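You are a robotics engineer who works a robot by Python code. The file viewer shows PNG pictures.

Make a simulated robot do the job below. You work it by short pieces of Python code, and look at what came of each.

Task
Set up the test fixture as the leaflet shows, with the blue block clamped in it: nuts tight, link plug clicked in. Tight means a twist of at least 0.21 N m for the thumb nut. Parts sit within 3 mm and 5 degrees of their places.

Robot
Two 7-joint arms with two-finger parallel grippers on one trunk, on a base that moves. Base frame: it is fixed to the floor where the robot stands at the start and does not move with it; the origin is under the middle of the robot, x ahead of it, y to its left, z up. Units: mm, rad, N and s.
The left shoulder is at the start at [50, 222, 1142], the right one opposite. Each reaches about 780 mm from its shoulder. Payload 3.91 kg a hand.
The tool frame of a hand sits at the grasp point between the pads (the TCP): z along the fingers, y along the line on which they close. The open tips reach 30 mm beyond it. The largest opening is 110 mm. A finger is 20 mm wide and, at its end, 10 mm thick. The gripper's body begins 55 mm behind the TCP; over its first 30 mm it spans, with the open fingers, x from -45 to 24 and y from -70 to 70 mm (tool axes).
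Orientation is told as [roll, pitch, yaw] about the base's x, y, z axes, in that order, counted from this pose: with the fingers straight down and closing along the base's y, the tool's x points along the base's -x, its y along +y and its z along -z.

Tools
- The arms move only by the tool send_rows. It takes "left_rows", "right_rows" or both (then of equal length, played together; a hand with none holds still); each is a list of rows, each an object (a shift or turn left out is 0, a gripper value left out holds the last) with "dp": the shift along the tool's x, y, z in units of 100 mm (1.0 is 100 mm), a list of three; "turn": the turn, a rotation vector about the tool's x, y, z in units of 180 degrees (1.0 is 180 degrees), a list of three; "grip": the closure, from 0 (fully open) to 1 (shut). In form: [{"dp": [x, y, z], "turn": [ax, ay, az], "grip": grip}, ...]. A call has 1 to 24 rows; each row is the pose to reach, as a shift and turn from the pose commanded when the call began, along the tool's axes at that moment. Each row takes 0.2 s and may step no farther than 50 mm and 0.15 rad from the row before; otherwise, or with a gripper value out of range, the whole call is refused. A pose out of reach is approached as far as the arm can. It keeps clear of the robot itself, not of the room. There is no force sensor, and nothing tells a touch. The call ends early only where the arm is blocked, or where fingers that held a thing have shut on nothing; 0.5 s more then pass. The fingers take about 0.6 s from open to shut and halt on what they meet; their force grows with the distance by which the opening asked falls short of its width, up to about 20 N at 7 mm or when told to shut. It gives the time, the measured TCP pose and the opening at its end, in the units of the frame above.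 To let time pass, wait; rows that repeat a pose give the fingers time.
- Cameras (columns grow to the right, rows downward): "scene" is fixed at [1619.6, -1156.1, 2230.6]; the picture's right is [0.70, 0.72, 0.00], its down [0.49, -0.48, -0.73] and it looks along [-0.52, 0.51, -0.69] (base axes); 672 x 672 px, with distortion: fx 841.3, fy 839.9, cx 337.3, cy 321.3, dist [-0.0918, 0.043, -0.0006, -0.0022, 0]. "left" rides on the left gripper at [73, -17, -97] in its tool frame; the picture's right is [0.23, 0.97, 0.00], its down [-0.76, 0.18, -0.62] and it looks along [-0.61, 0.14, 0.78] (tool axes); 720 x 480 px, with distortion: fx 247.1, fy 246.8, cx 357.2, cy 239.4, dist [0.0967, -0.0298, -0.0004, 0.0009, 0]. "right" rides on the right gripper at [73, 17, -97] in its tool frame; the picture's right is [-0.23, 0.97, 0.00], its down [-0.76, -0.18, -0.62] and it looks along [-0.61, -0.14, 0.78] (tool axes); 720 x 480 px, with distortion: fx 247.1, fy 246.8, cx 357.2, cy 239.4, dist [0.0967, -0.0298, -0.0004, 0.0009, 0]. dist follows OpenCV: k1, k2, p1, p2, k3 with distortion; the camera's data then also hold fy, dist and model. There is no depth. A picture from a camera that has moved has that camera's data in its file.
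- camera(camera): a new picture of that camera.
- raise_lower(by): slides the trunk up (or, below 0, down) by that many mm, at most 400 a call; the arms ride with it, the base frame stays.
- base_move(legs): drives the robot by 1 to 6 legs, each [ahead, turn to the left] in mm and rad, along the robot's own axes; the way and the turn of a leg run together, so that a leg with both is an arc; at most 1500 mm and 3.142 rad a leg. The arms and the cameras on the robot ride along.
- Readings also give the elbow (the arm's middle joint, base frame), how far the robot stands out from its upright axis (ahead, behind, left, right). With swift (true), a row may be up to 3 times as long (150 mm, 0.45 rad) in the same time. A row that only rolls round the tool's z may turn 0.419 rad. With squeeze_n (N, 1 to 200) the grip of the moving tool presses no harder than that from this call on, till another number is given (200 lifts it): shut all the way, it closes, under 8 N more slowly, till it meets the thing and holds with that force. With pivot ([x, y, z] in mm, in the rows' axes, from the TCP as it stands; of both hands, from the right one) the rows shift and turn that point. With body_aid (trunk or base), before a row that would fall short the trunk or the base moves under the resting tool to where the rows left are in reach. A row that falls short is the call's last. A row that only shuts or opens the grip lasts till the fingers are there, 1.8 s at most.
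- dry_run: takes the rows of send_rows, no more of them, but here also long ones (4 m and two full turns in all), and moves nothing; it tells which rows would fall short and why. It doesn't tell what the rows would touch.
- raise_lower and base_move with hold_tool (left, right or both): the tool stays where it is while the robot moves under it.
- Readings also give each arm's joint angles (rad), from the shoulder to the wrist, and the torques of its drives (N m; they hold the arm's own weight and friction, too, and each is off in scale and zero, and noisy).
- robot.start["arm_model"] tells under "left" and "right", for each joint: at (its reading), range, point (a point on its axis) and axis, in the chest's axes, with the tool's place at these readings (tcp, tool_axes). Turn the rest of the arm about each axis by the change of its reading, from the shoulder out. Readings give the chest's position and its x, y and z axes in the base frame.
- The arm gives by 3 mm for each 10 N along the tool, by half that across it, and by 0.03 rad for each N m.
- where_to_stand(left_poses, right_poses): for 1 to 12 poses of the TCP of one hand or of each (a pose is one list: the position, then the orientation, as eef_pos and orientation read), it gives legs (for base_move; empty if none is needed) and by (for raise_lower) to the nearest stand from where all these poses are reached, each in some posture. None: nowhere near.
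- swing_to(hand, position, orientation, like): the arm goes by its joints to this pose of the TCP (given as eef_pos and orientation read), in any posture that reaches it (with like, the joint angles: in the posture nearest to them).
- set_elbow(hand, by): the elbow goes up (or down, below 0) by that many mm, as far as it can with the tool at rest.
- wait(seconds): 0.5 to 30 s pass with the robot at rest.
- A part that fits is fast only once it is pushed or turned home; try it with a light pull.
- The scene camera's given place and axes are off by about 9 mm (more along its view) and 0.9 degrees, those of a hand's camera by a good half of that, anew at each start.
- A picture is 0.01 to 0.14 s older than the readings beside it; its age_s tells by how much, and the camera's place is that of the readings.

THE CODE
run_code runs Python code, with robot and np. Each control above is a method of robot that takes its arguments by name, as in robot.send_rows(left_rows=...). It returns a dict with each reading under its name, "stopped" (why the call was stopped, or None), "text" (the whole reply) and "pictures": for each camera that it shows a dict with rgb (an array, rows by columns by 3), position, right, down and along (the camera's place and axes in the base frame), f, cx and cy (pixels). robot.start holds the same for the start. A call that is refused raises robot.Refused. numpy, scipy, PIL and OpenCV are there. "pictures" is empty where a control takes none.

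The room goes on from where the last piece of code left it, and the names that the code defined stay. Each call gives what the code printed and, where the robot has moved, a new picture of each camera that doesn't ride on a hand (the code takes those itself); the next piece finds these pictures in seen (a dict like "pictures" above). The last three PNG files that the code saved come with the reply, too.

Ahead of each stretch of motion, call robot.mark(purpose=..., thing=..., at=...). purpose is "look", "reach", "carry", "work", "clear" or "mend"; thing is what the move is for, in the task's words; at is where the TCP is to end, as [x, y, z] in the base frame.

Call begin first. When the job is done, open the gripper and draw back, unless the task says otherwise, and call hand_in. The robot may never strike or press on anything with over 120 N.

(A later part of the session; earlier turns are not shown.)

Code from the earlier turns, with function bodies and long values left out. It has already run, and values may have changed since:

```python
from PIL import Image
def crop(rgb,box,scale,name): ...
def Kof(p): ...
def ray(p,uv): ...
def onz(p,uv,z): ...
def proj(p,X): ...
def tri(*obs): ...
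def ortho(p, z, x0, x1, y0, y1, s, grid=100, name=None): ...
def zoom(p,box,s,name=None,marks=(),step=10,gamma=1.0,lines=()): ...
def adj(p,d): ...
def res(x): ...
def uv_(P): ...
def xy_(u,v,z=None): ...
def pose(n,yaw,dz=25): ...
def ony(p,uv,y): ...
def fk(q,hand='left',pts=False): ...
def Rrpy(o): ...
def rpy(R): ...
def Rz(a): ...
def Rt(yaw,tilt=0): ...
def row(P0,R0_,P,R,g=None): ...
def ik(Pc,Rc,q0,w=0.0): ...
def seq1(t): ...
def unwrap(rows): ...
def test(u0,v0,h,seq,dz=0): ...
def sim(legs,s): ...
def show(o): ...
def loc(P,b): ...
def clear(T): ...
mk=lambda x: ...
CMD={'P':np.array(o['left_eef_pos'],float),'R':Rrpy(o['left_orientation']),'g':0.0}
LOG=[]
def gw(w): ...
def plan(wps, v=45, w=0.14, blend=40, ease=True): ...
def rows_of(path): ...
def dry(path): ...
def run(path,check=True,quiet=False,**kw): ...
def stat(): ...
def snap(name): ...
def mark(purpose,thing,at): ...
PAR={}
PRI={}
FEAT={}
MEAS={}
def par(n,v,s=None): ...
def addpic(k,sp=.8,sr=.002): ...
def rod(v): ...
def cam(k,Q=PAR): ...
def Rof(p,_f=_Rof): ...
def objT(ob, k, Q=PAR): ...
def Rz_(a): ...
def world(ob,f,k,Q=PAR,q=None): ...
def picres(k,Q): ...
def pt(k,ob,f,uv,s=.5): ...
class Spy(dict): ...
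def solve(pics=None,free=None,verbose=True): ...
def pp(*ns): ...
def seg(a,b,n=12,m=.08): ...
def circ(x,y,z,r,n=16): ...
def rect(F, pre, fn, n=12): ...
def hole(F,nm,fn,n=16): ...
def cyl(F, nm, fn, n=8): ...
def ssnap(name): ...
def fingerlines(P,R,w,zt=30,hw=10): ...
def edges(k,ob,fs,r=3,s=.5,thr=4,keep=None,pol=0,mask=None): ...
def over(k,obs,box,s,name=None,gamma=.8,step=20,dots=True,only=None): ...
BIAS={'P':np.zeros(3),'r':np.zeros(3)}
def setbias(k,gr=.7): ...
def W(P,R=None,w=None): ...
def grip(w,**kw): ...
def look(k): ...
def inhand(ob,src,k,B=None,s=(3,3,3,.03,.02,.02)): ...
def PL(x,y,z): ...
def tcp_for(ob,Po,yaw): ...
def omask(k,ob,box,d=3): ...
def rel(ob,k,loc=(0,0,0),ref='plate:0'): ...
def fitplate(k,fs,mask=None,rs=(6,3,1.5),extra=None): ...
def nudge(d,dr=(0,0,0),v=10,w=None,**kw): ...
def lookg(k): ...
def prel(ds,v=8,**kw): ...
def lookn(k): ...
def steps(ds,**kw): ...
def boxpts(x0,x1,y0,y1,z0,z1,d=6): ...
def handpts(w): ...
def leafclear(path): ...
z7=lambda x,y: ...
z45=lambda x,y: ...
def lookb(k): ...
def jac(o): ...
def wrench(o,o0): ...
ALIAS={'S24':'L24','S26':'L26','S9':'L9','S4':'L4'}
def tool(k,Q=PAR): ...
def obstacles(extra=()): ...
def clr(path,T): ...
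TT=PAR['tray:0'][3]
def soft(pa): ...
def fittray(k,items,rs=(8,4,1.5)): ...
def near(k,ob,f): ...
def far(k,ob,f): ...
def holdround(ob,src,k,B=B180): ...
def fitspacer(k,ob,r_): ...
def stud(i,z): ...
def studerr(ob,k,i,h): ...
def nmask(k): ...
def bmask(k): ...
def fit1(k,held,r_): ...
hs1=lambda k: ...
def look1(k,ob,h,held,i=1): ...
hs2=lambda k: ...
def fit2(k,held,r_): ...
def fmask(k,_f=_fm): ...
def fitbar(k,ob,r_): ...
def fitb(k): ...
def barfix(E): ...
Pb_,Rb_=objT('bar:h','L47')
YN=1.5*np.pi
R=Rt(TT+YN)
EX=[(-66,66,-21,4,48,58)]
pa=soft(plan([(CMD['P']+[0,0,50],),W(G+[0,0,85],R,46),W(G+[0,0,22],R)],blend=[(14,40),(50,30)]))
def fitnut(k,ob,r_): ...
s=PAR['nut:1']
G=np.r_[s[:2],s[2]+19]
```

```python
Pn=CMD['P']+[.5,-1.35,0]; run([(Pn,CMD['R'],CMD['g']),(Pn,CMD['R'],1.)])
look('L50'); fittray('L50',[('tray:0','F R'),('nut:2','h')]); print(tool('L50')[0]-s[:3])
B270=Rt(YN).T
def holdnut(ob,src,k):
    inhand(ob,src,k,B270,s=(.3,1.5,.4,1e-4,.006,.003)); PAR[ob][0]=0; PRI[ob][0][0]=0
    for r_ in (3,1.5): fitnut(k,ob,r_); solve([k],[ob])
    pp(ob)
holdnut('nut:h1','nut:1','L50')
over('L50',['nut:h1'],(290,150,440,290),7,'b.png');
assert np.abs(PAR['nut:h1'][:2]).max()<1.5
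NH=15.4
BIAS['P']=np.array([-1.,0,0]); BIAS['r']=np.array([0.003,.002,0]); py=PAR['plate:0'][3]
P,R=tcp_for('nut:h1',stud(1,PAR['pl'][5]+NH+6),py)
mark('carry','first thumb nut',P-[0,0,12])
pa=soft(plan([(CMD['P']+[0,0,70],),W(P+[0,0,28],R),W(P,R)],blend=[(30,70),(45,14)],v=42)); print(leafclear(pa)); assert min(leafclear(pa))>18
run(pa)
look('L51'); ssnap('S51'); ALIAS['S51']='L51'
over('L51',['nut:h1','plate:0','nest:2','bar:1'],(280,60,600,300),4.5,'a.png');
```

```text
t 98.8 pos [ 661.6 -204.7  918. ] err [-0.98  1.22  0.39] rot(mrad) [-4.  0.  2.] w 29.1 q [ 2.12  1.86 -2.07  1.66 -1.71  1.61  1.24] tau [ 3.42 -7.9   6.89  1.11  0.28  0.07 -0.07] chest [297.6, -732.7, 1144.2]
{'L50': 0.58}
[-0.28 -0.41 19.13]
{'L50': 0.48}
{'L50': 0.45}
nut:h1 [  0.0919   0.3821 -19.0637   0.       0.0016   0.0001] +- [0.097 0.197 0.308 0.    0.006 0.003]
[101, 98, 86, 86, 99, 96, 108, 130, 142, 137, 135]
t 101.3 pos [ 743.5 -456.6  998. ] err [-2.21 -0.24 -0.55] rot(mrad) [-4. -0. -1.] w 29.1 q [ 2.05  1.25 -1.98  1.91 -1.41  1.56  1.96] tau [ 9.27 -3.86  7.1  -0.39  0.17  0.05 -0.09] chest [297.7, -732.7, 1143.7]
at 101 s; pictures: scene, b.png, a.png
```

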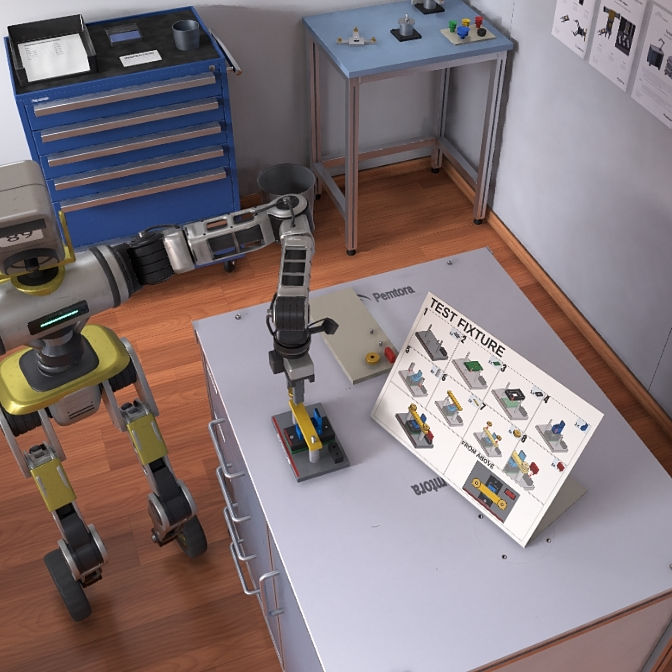

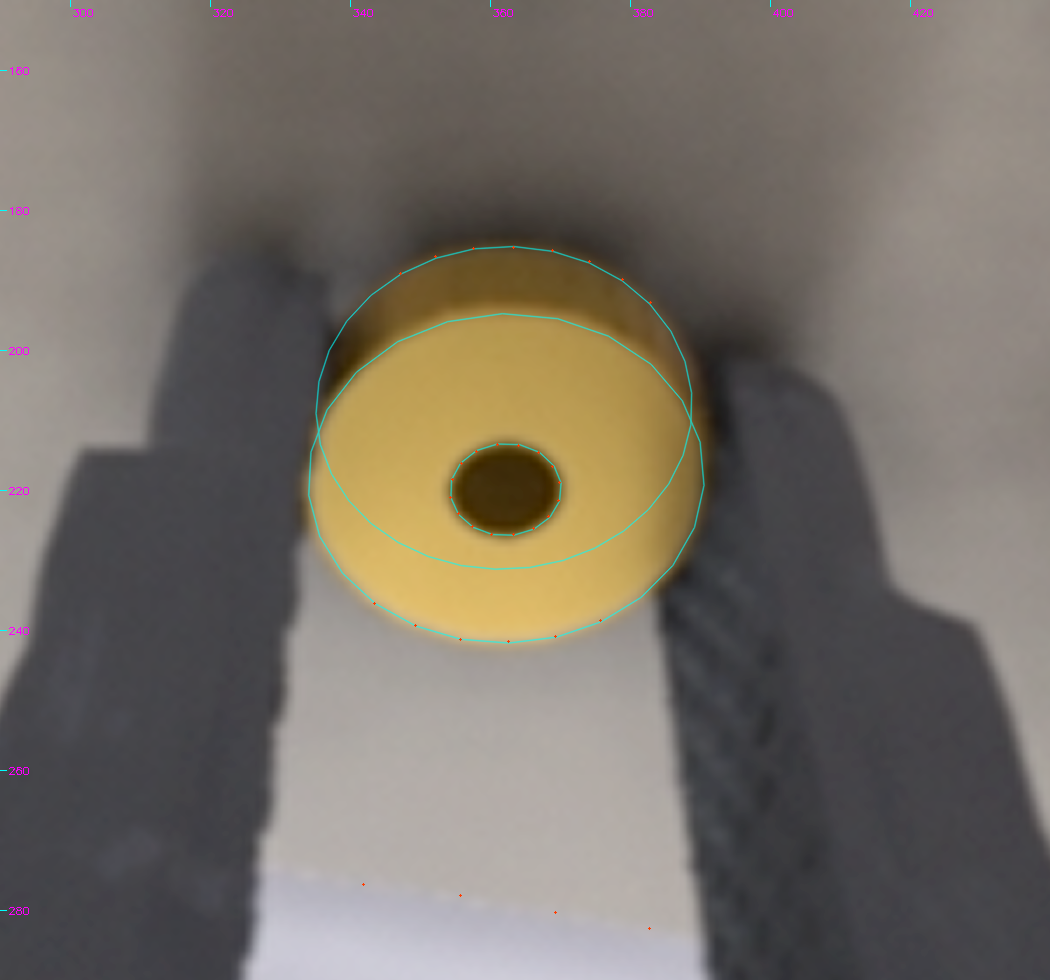

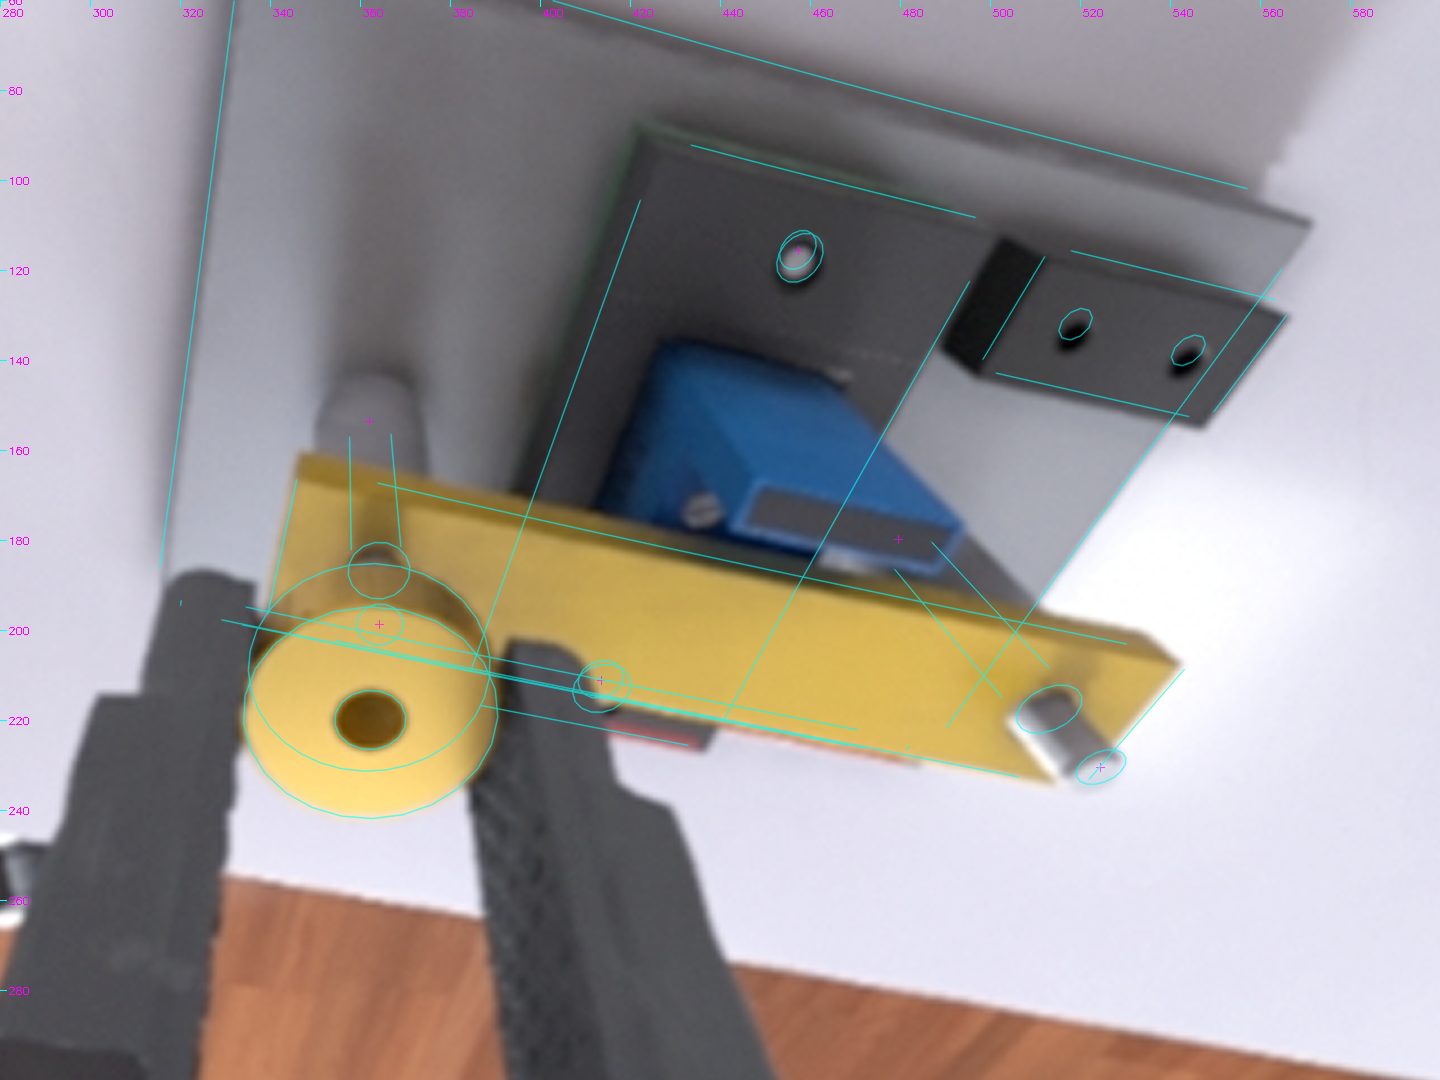

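```python
FEAT['bar']['bB']=lambda Q:seg((-Q['ba'][0]/2,Q['ba'][1]/2,-9.7),(Q['ba'][0]/2,Q['ba'][1]/2,-9.7))
def barmask(k): return omask(k,'bar:1',(-66,66,-12.3,12.3,-10,0))
def fitN(k,ob,i,box=(-15,15,-15,15,-10,0),h=None):
    for r_ in (4,2,1.5):
        m=omask(k,ob,box,1); mm=m|barmask(k)|nmask(k)|bmask(k)
        edges(k,'plate:0','sB sF sL sR L R',r_,mask=mm,s=.7); edges(k,'plate:0','cs',min(r_,3),mask=m,s=.7); edges(k,'bar:1','L R F B bB',r_,mask=m|(0 if i==1 else omask(k,'nut:f1',(-16,16,-16,16,-15,0))))
        solve([k],['d'+k],verbose=r_<2)
    e=studerr(ob,k,i,NH); print(e); return e[0]
e=fitN('L51','nut:h1',1); pp('dL51')
over('L51',['nut:h1','plate:0','bar:1'],(280,60,600,300),4.5,'a.png');
dz=75-e[2]
steps([[-e[0]*.85,-e[1]*.85,dz*f] for f in (.5,.85,1)])
look('L52'); e=fitN('L52','nut:h1',1)
```

```text
{'L51': 1.08}
(array([-2.26,  1.23, 79.98]), array([-6.27, -2.3 ,  0.62]))
dL51 [ 0.179   2.2612  1.4125 -0.0013  0.0033  0.001 ] +- [0.193 0.175 0.199 0.002 0.002 0.001]
t 102.4 pos [ 746.6 -455.5  994.8] err [-0.47  2.58  1.22] rot(mrad) [-4. -0. -1.] w 29.1 q [ 2.04  1.24 -1.99  1.9  -1.42  1.55  1.96] tau [ 9.05 -3.74  6.93 -0.52  0.22  0.05 -0.05] chest [297.7, -732.6, 1143.7]
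{'L52': 0.93}
(array([ 0.21,  2.22, 75.06]), array([-7.32, -3.49, -0.07]))
at 102 s; pictures: scene, a.png
```

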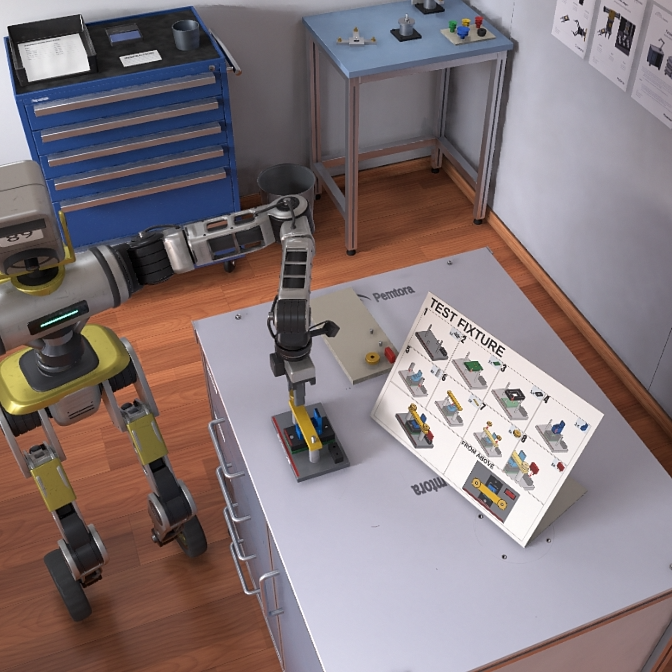

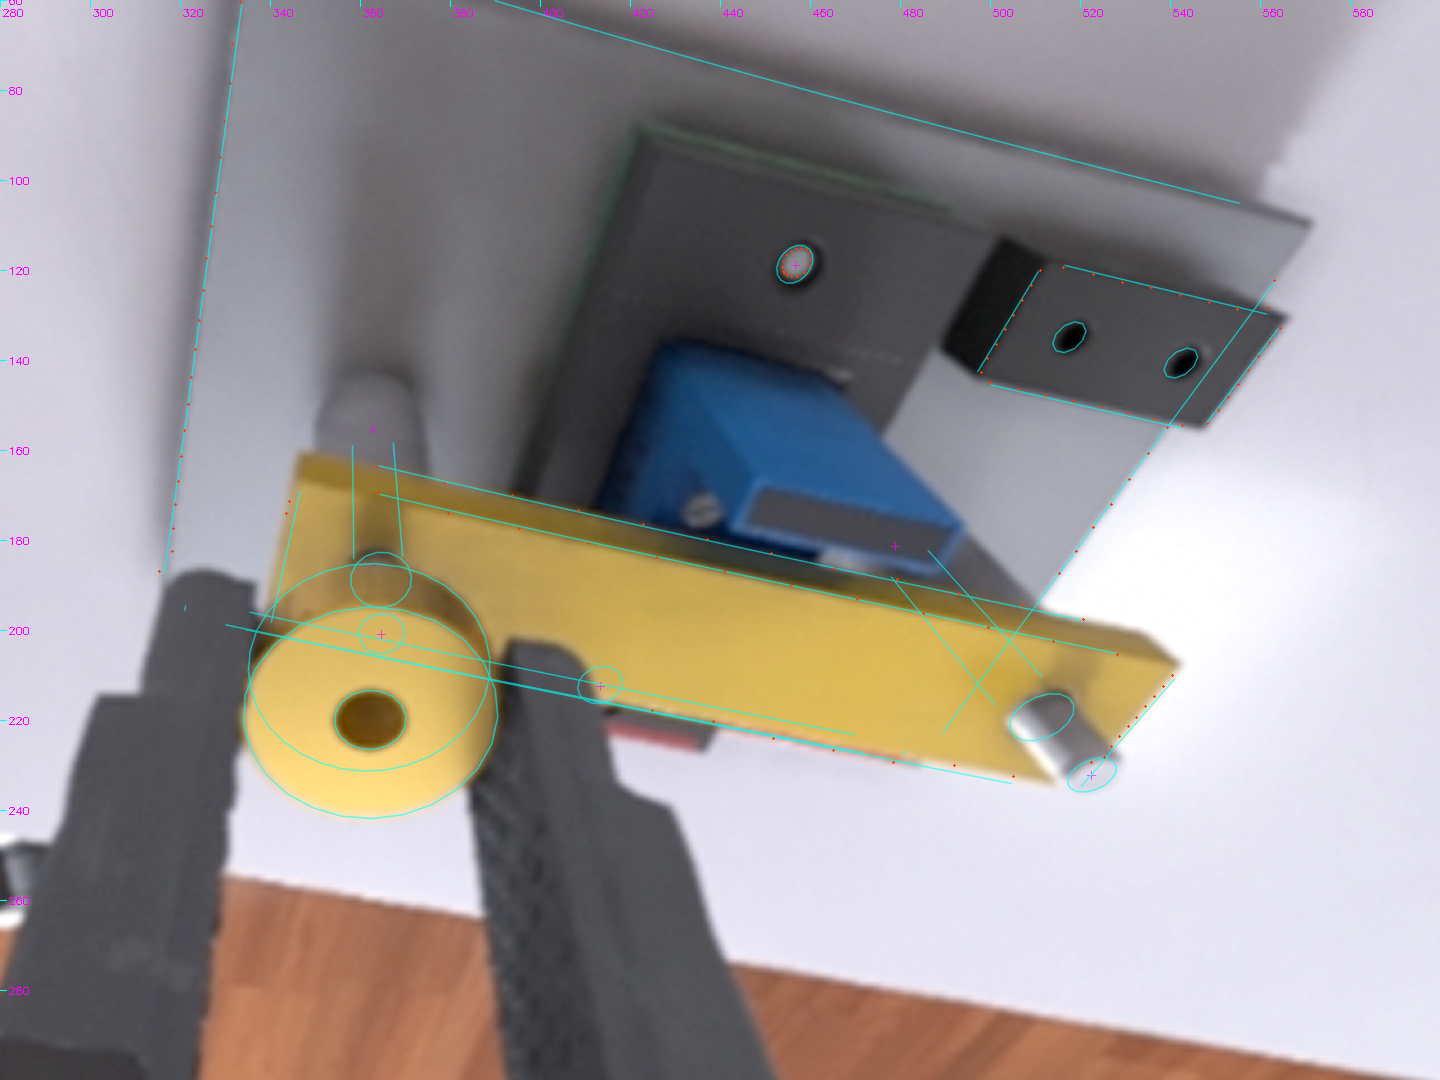

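```python
PRI['dL51']=(np.zeros(6),np.array([2]*3+[.003]*3))
for k in ('L49','L50'): pass
solve(verbose=False); e=fitN('L52','nut:h1',1); pp('dL52'); print(rel('bar:1','L52'),rel('bar:h','L47'))
Rp=objT('plate:0',None)[1]
run([(CMD['P']+Rp@[-e[0]*.8,-e[1]*.8,z],rod(Rp@[.005,.002,0])@CMD['R'],1.) for z in (-.3,-.8)])
look('L53'); e=fitN('L53','nut:h1',1); pp('dL53')
over('L53',['nut:h1','plate:0','bar:1'],(280,60,600,300),4.5,'a.png');
```

```text
{'L52': 0.49}
(array([ 0.47,  1.84, 74.29]), array([-5.31, -3.07, -1.2 ]))
dL52 [-0.2873  0.8827 -0.1533 -0.      0.0021 -0.0008] +- [0.157 0.156 0.181 0.002 0.001 0.001]
(array([-0.72, -8.43, 57.61]), array([ 0.  ,  0.  , -1.52])) (array([ 0.1 , -8.5 , 57.62]), array([ 1.07, -0.44, -3.25]))
t 103.0 pos [ 745.  -457.9  993.7] err [-1.16  1.39  0.92] rot(mrad) [ 1. -1. -0.] w 29.1 q [ 2.04  1.24 -1.99  1.91 -1.43  1.55  1.97] tau [ 9.   -3.7   7.35 -0.2   0.26  0.04 -0.14] chest [297.7, -732.8, 1143.7]
{'L53': 0.55}
(array([-0.25, -0.26, 73.49]), array([ 4.33,  0.98, -1.18]))
dL53 [-0.5448  1.0103  0.6342  0.0003  0.0015 -0.0014] +- [0.158 0.153 0.183 0.002 0.001 0.001]
at 103 s; pictures: scene, a.png
```

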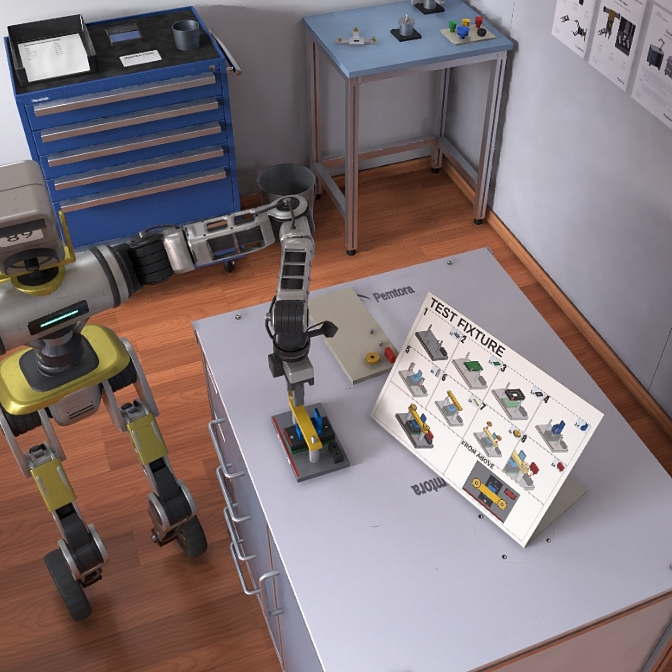

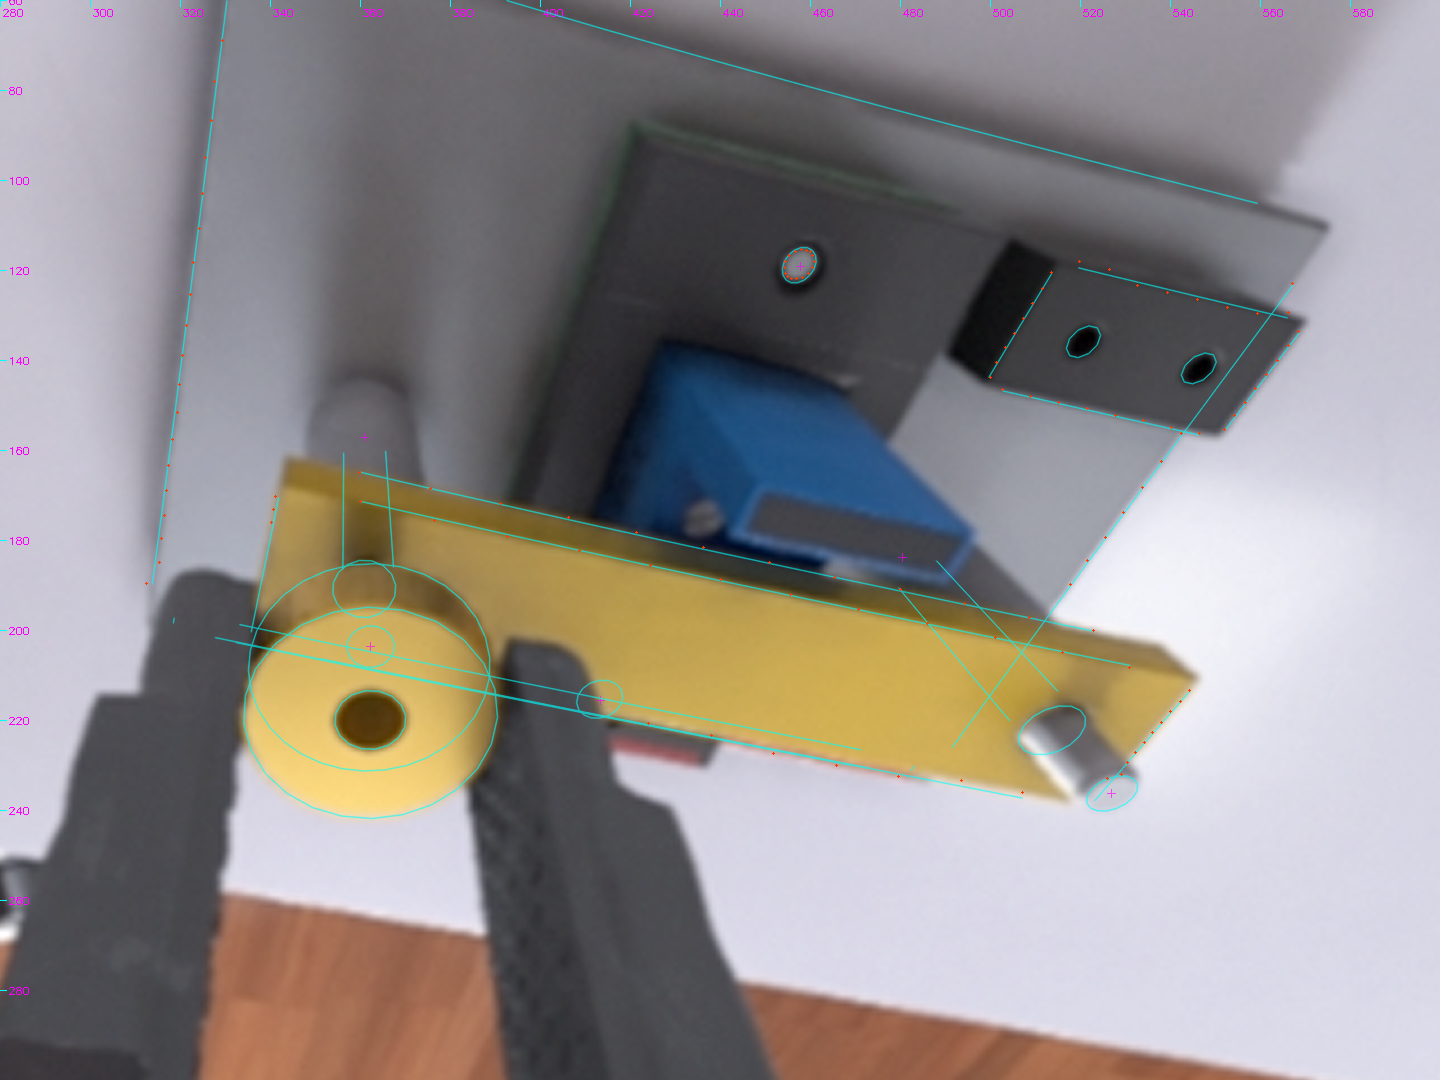

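```python
FREE1=LOG[-1][1]
steps([[.1,.15,z] for z in (-1.5,-3.5,-5.5)])
look('L54'); e=fitN('L54','nut:h1',1); print(wrench(LOG[-1][1],FREE1))
```

```text
t 103.9 pos [ 744.5 -458.3  987.7] err [-1.81  0.89  0.42] rot(mrad) [-1. -2. -0.] w 29.1 q [ 2.03  1.24 -1.99  1.91 -1.43  1.54  1.97] tau [ 9.41 -4.67  6.98 -0.42  0.21  0.06 -0.06] chest [297.7, -732.6, 1143.7]
{'L54': 0.46}
(array([-0.04, -0.64, 68.88]), array([ 2.27, -1.96, -1.05]))
[-3.22  2.24  0.   -0.49 -0.59 -0.08]
at 104 s; pictures: scene
```

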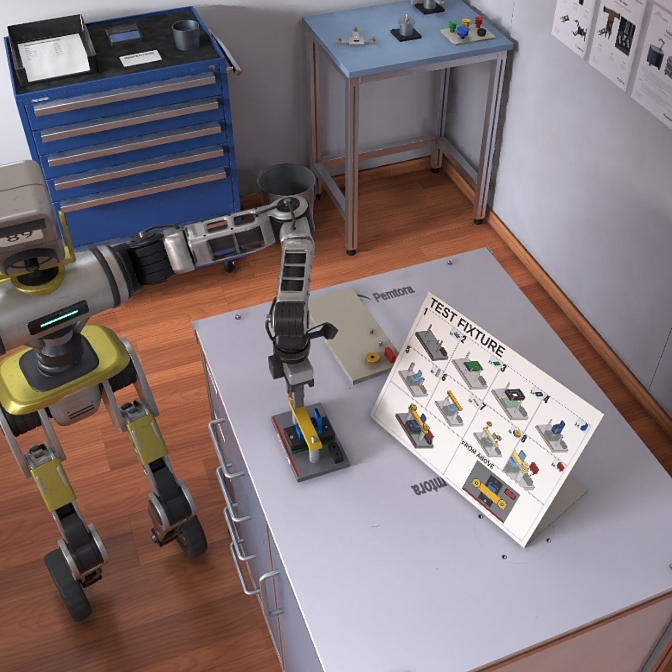

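```python
steps([[0,.4,z] for z in (-2,-4)])
look('L55'); e=fitN('L55','nut:h1',1); print(wrench(LOG[-1][1],FREE1))
```

```text
t 104.6 pos [ 745.  -458.4  984.8] err [-1.46  0.42  1.52] rot(mrad) [-1. -2. -0.] w 29.1 q [ 2.02  1.24 -1.99  1.92 -1.44  1.53  1.97] tau [ 9.22 -3.58  6.91 -0.49  0.15  0.03 -0.12] chest [297.7, -732.7, 1143.7]
{'L55': 0.42}
(array([ 0.03, -0.45, 64.31]), array([ 2.9 , -2.  , -1.55]))
[-0.82 -0.62  0.61  0.04 -0.07 -0.02]
at 105 s; pictures: scene
```

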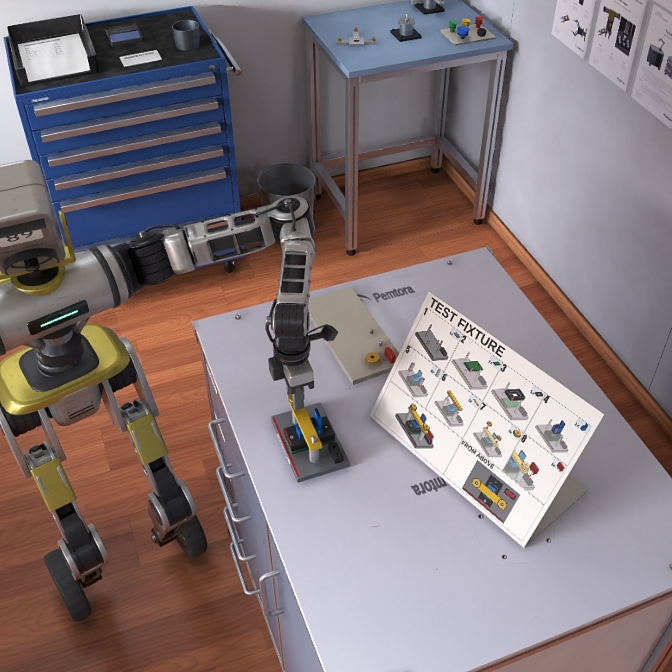

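```python
steps([[0,.2,z] for z in (-2,-3.5)])
look('L56'); e=fitN('L56','nut:h1',1); print(wrench(LOG[-1][1],FREE1))
ssnap('S56'); ALIAS['S56']='L56'
a=zoom(cam('S56'),(275,380,325,430),14); b_=over('L56',['nut:h1','plate:0'],(310,160,410,260),7,only=['h','c1'])
Image.fromarray(np.hstack([a,b_])).save('b.png')
```

```text
t 105.2 pos [ 746.  -458.1  982.1] err [-0.54  0.54  2.32] rot(mrad) [-0.  6. -1.] w 29.1 q [ 2.01  1.24 -2.    1.91 -1.44  1.52  1.97] tau [ 8.62 -4.87  6.46 -1.37 -0.33 -0.52 -0.07] chest [297.2, -732.8, 1143.8]
{'L56': 0.52}
(array([-0.56, -0.19, 62.05]), array([ 1.  ,  1.58, -2.15]))
[-8.68  2.41  4.05 -0.49 -0.84 -0.07]
at 105 s; pictures: scene, b.png
```

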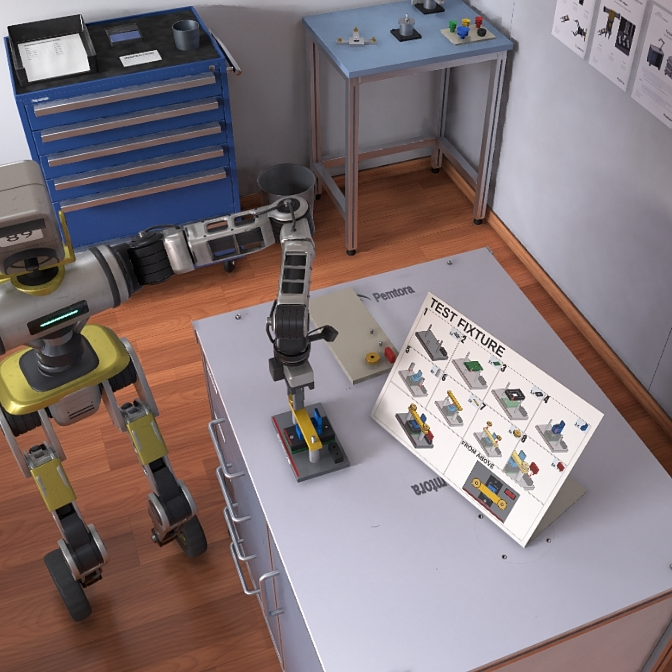

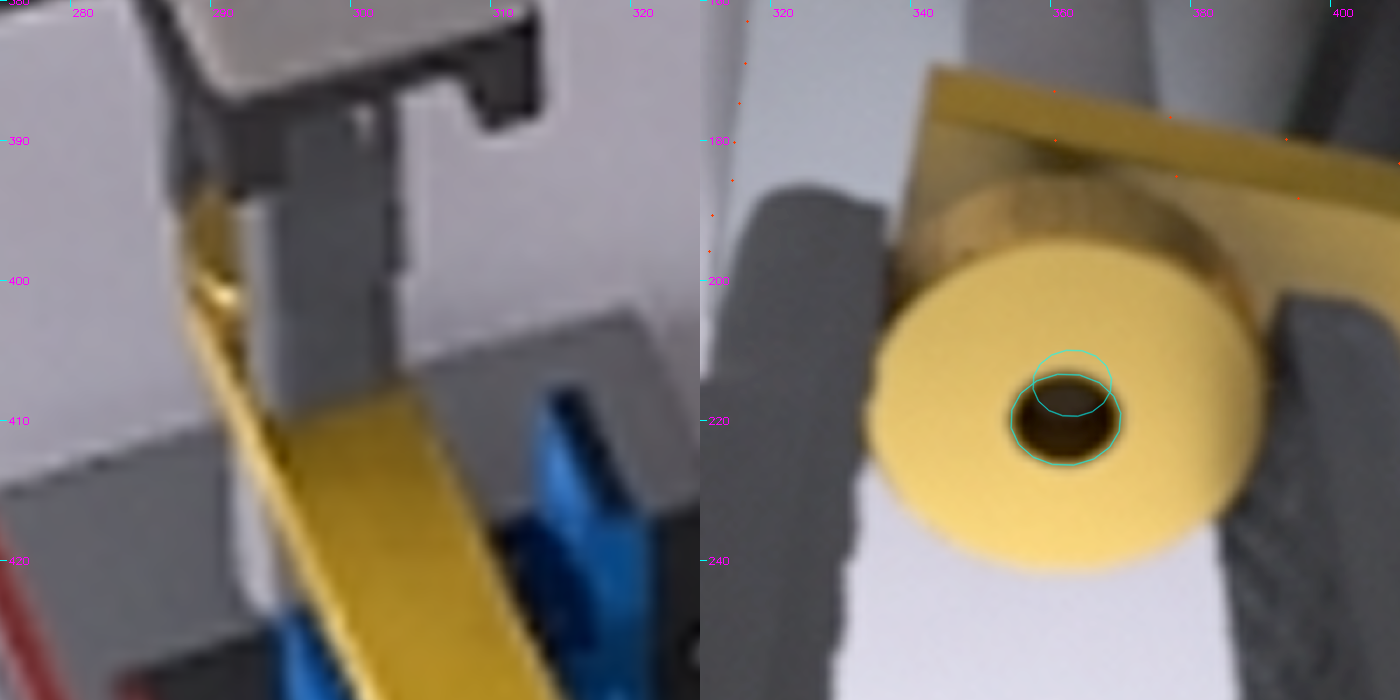

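```python
mark('work','first thumb nut',CMD['P']-[0,0,4])
def roll(a,d=(0,0,0),w=None,step=.4,**kw):
    n=int(np.ceil(abs(a)/step)); Rp=objT('plate:0',None)[1]
    return run([(CMD['P']+Rp@np.array(d,float)*t,CMD['R']@Rz(-a*t),CMD['g'] if w is None else gw(w)) for t in np.arange(1,n+1)/n],**kw)
def fitA(k,i,others=()):
    # pose of the hand from whatever is visible round stud i
    par('nut:tmp',np.r_[stud(i,76),0]); 
    for r_ in (4,2,1.5):
        m=omask(k,'nut:tmp',(-15,15,-15,15,-16,2),2)
        for ob in others: m=m|omask(k,ob,(-16,16,-16,16,-15,0))
        sp=omask(k,'plate:0',(-62,-42,-19,2,0,48))|omask(k,'plate:0',(42,62,-19,2,0,48)); st_=omask(k,'plate:0',(-56,-48,-13,-4,58,73))|omask(k,'plate:0',(48,56,-13,-4,58,73)); tab=omask(k,'block:1',(-13.4,13.4,17,23,46,62))
        m2=m|barmask(k)|bmask(k)|sp|st_
        edges(k,'plate:0','sB sF sL sR rB',r_,mask=m2|nmask(k),s=.7); edges(k,'plate:0','cs cb h1 h2',min(r_,3),mask=m2,s=.7); edges(k,'bar:1','L R F B',r_,mask=m|tab|st_)
        solve([k],['d'+k],verbose=False)
    Pp,Rp=objT('plate:0',None); return Rp.T@(tool(k)[0]-stud(i,0))
def nutpos(k,i):
    P,R=tool(k); par('nut:now',np.r_[stud(i,NZ[0]),0],[1,1,5,1e-4])
    for r_ in (4,2): fitnut(k,'nut:now',r_); solve([k],['nut:now'],verbose=False)
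    Pp,Rp=objT('plate:0',None); free=Rp.T@(PAR['nut:now'][:3]-stud(i,0))
    c=Rp.T@(cam(k)['position']-stud(i,0)); d=free-c; t=-(c[:2]@d[:2])/(d[:2]@d[:2]); MEAS[k]={}
    return free,round(float((c+t*d)[2]),2)
NZ=[77]
def chk(k,i,others=()):
    look(k); t=fitA(k,i,others); n=nutpos(k,i); print('tcp',t,'nut top',n); NZ[0]=n[1]
print(fitA('L56',1),nutpos('L56',1))
roll(-1.57,(-.8,0,-.4),step=.3)
print(wrench(LOG[-1][1],FREE1)); chk('L57',1)
over('L57',['nut:now','plate:0','bar:1'],(220,20,520,300),4,'a.png');
```

```text
[-0.59 -0.79 96.49] (array([-0.46, -0.56, 76.78]), 77.4)
t 106.8 pos [ 744.4 -457.2  982.2] err [-1.4   1.13  2.82] rot(mrad) [1. 4. 7.] w 29.1 q [ 1.96  1.25 -1.94  1.92 -1.46  1.54  0.41] tau [ 8.4  -3.93  7.08 -0.18  0.29 -0.7  -0.18] chest [296.5, -733.2, 1144.1]
[-1.6   1.23  3.25  0.32  0.19  0.04]
tcp [-0.64 -0.2  95.52] nut top (array([-0.18, -0.24, 76.25]), 76.59)
at 107 s; pictures: scene, a.png
```

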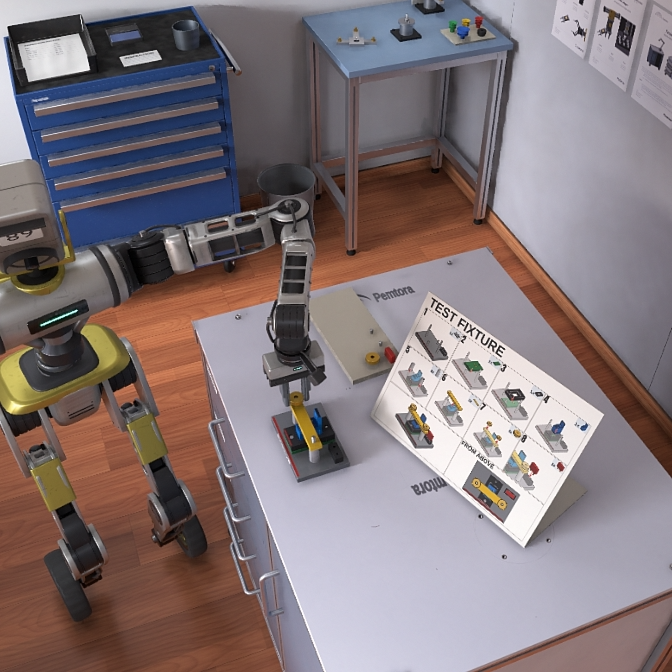

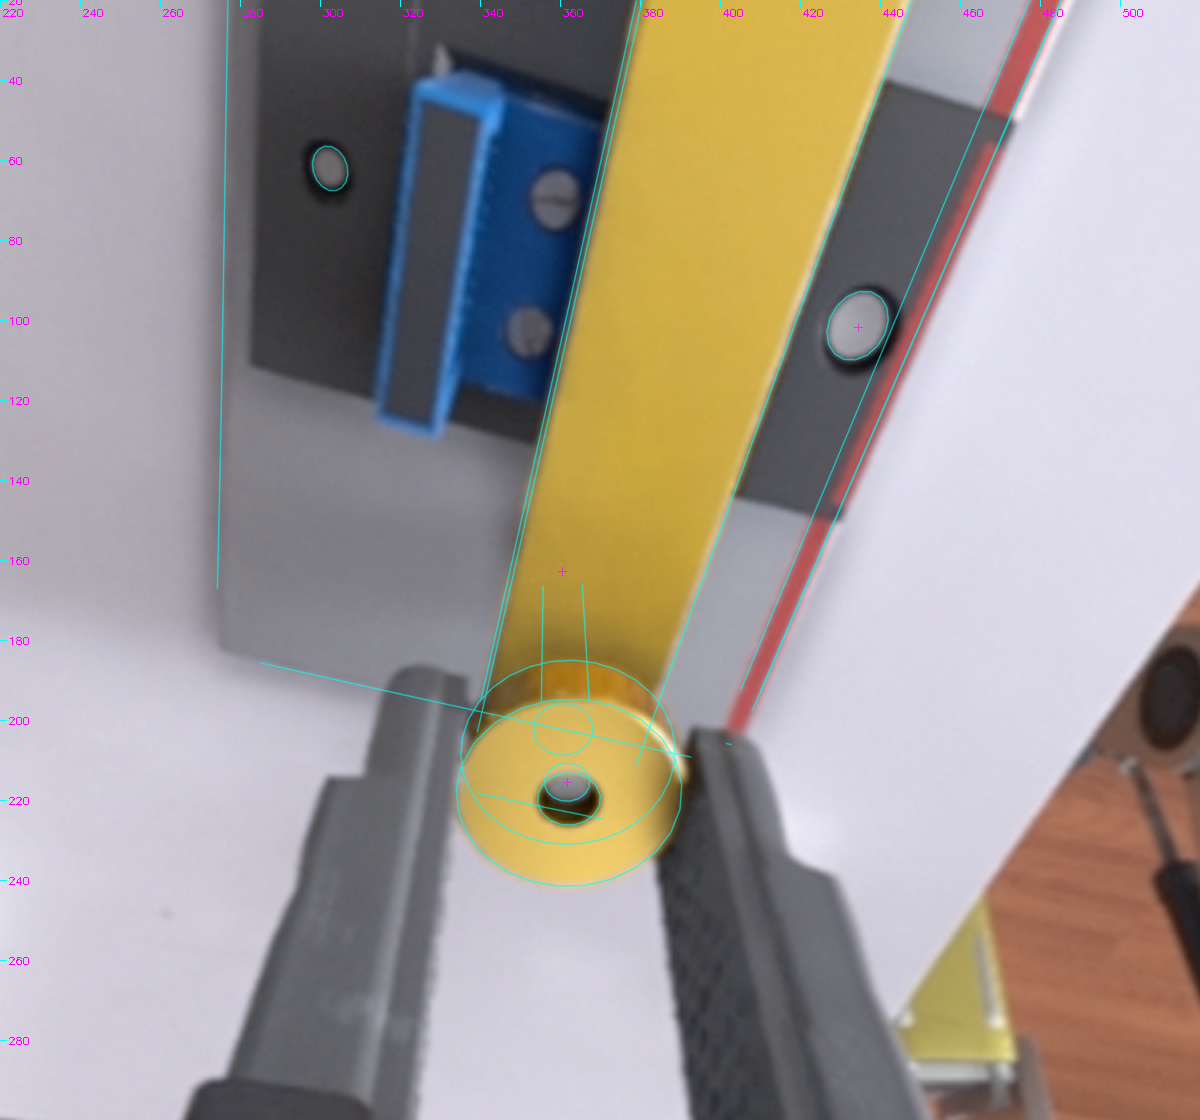

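```python
roll(-3.2,(0,0,-.8))
print(wrench(LOG[-1][1],FREE1)); chk('L58',1)
over('L58',['nut:now','plate:0','bar:1'],(240,80,500,320),5,'a.png');
```

```text
t 108.9 pos [ 746.  -456.9  981.6] err [0.2  1.43 3.02] rot(mrad) [ -2. -10.   9.] w 29.1 q [ 1.94  1.26 -1.91  1.92 -1.47  1.53 -2.79] tau [ 7.48 -3.49  4.66  1.28  0.89  0.98 -0.19] chest [296.7, -733.4, 1143.2]
[ 5.76  0.39  3.89 -0.33 -0.01  0.05]
tcp [-0.02 -0.39 95.44] nut top (array([-0.49, -0.29, 76.79]), 76.02)
at 109 s; pictures: scene, a.png
```

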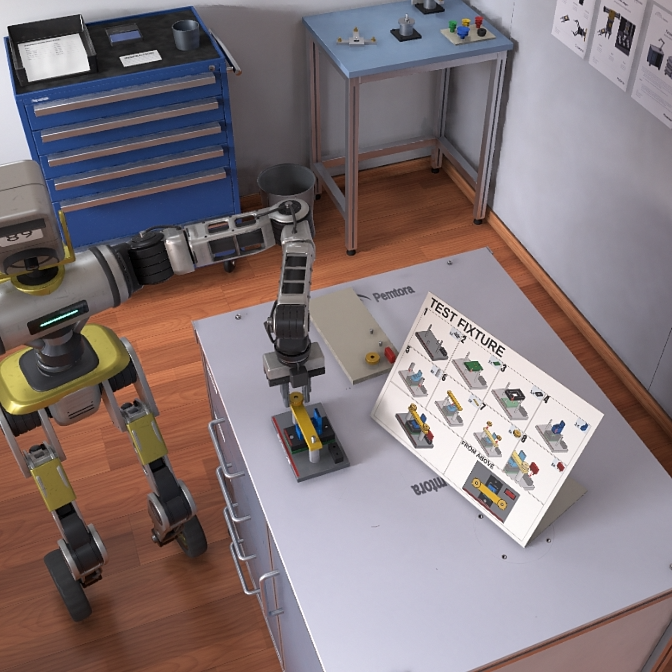

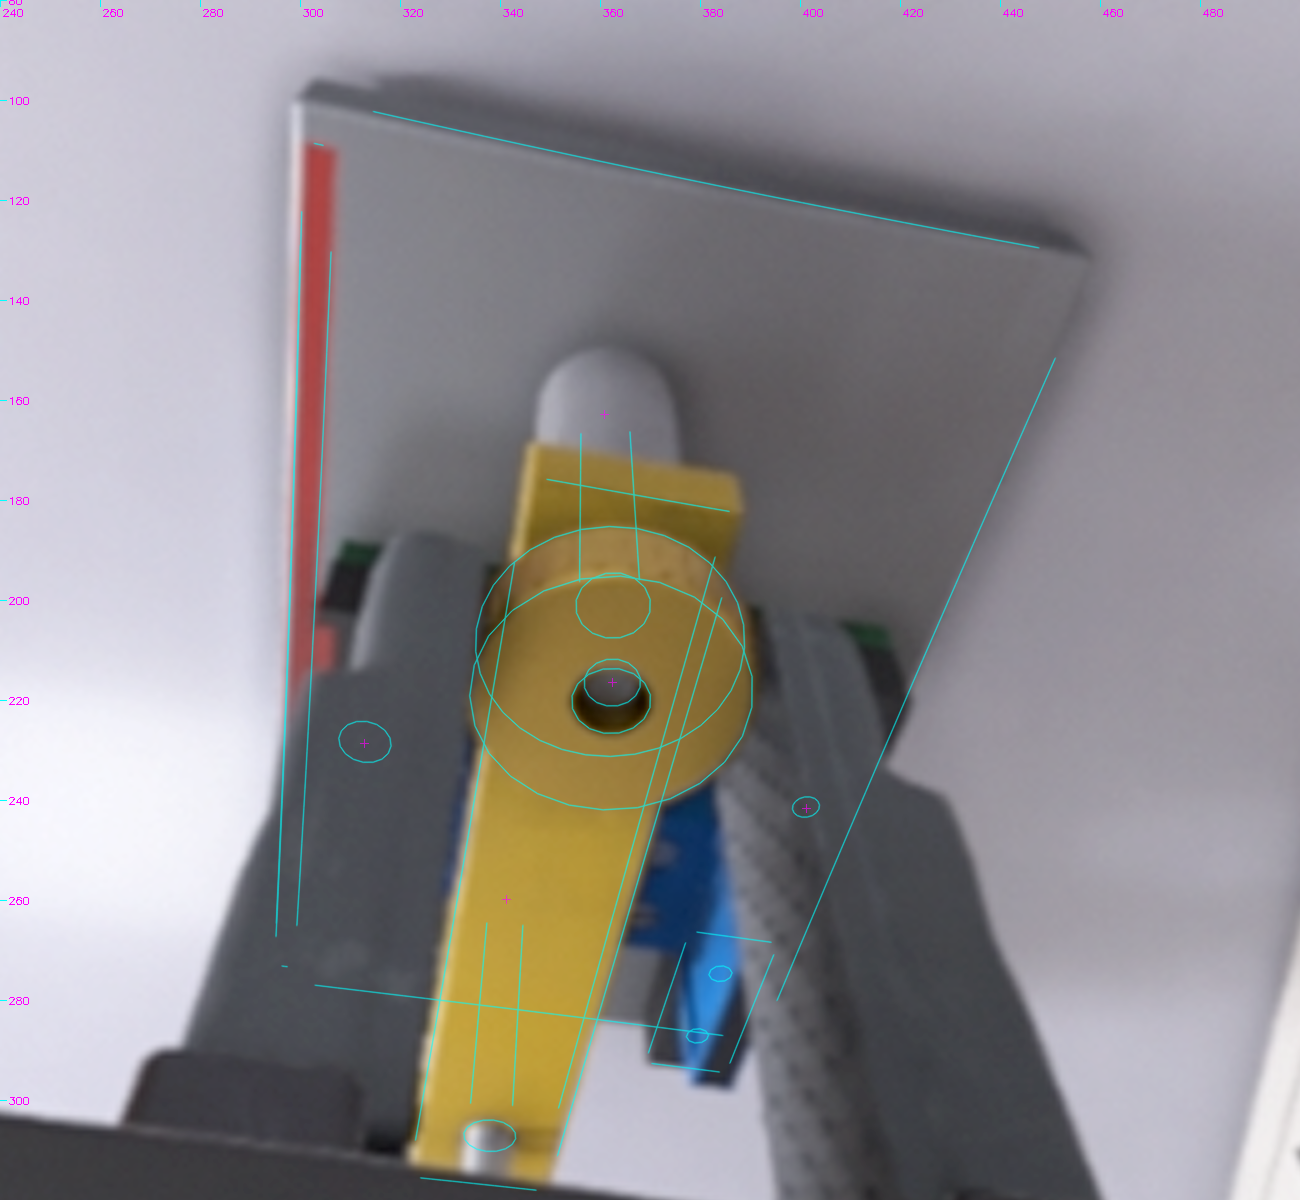

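```python
def back(a,d=(0,0,0),w=40):
    n=int(np.ceil(a/.41)); Rp=objT('plate:0',None)[1]
    return run([(CMD['P'],CMD['R'],gw(w))]+[(CMD['P']+Rp@np.array(d,float)*t,CMD['R']@Rz(-a*t),gw(w)) for t in np.arange(1,n+1)/n])
back(5.6,(0,0,.3))
chk('L59',1); FREE2=LOG[-1][1]
over('L59',['nut:now','plate:0','bar:1'],(240,80,560,320),4,'a.png');
```

```text
t 112.6 pos [ 744.1 -457.8  978.8] err [-1.7   0.53 -0.08] rot(mrad) [1. 1. 2.] w 40.5 q [ 2.05  1.24 -2.05  1.92 -1.44  1.5   2.8 ] tau [ 9.29 -4.88  7.19 -0.73  0.31  0.21 -0.15] chest [298.0, -733.4, 1141.7]
tcp [-0.88 -1.03 92.98] nut top (array([ 0.12, -0.59, 75.81]), 76.33)
at 113 s; pictures: scene, a.png
```

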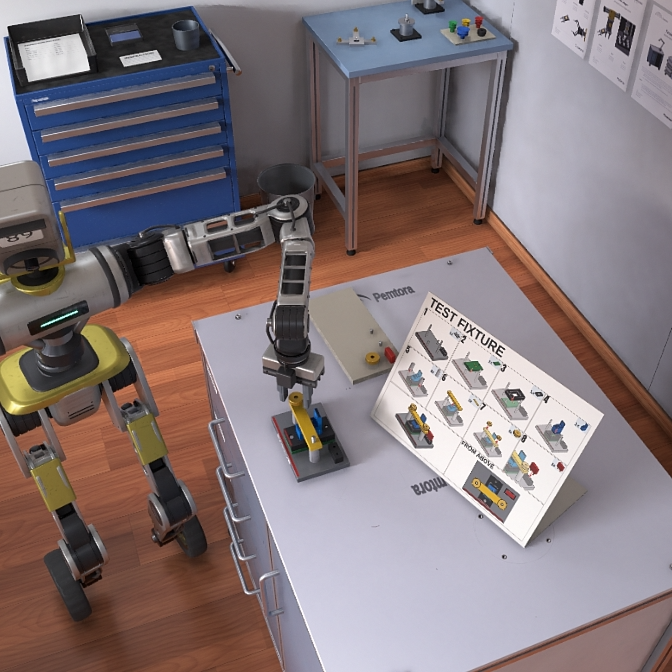

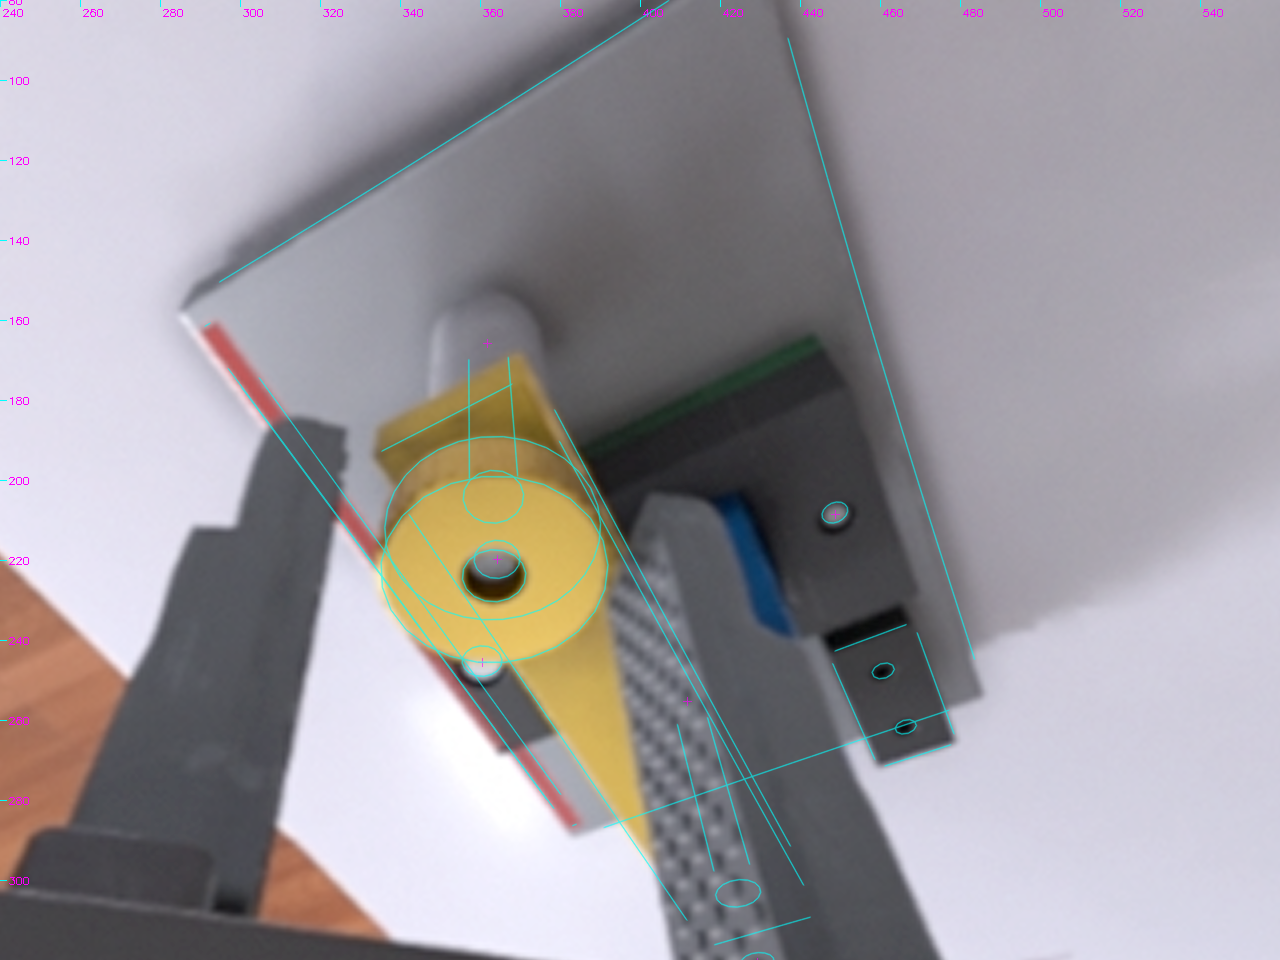

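```python
def stroke(a,d0=(0,0,0),dz=-1.2,sq=15):
    n=int(np.ceil(a/.4)); Rp=objT('plate:0',None)[1]; P=CMD['P']+Rp@np.array(d0,float)
    pre=[(P,CMD['R'],CMD['g'])] if np.any(d0) else []
    return run(pre+[(P,CMD['R'],1.)]+[(P+[0,0,dz*t],CMD['R']@Rz(a*t),1.) for t in np.arange(1,n+1)/n],squeeze_n=sq)
stroke(5.6,(.6,.6,1.0),-1.3)
print(wrench(LOG[-1][1],FREE1)); chk('L60',1)
a=zoom(cam('L58'),(310,160,410,260),7); b_=zoom(cam('L60'),(310,160,410,260),7)
Image.fromarray(np.hstack([a,b_])).save('b.png')
```

```text
t 116.6 pos [ 745.7 -456.1  978.3] err [-0.89  1.91 -0.28] rot(mrad) [-0. -2.  2.] w 28.4 q [ 1.93  1.26 -1.91  1.92 -1.47  1.54 -2.8 ] tau [ 9.34 -3.28  7.08 -0.06  0.19 -0.03 -0.07] chest [297.9, -733.5, 1141.9]
[ 1.92 -0.77  0.43  0.14  0.46 -0.07]
tcp [-1.58 -0.25 92.73] nut top (array([-0.35, -0.27, 75.3 ]), 74.74)
at 117 s; pictures: scene, b.png
```

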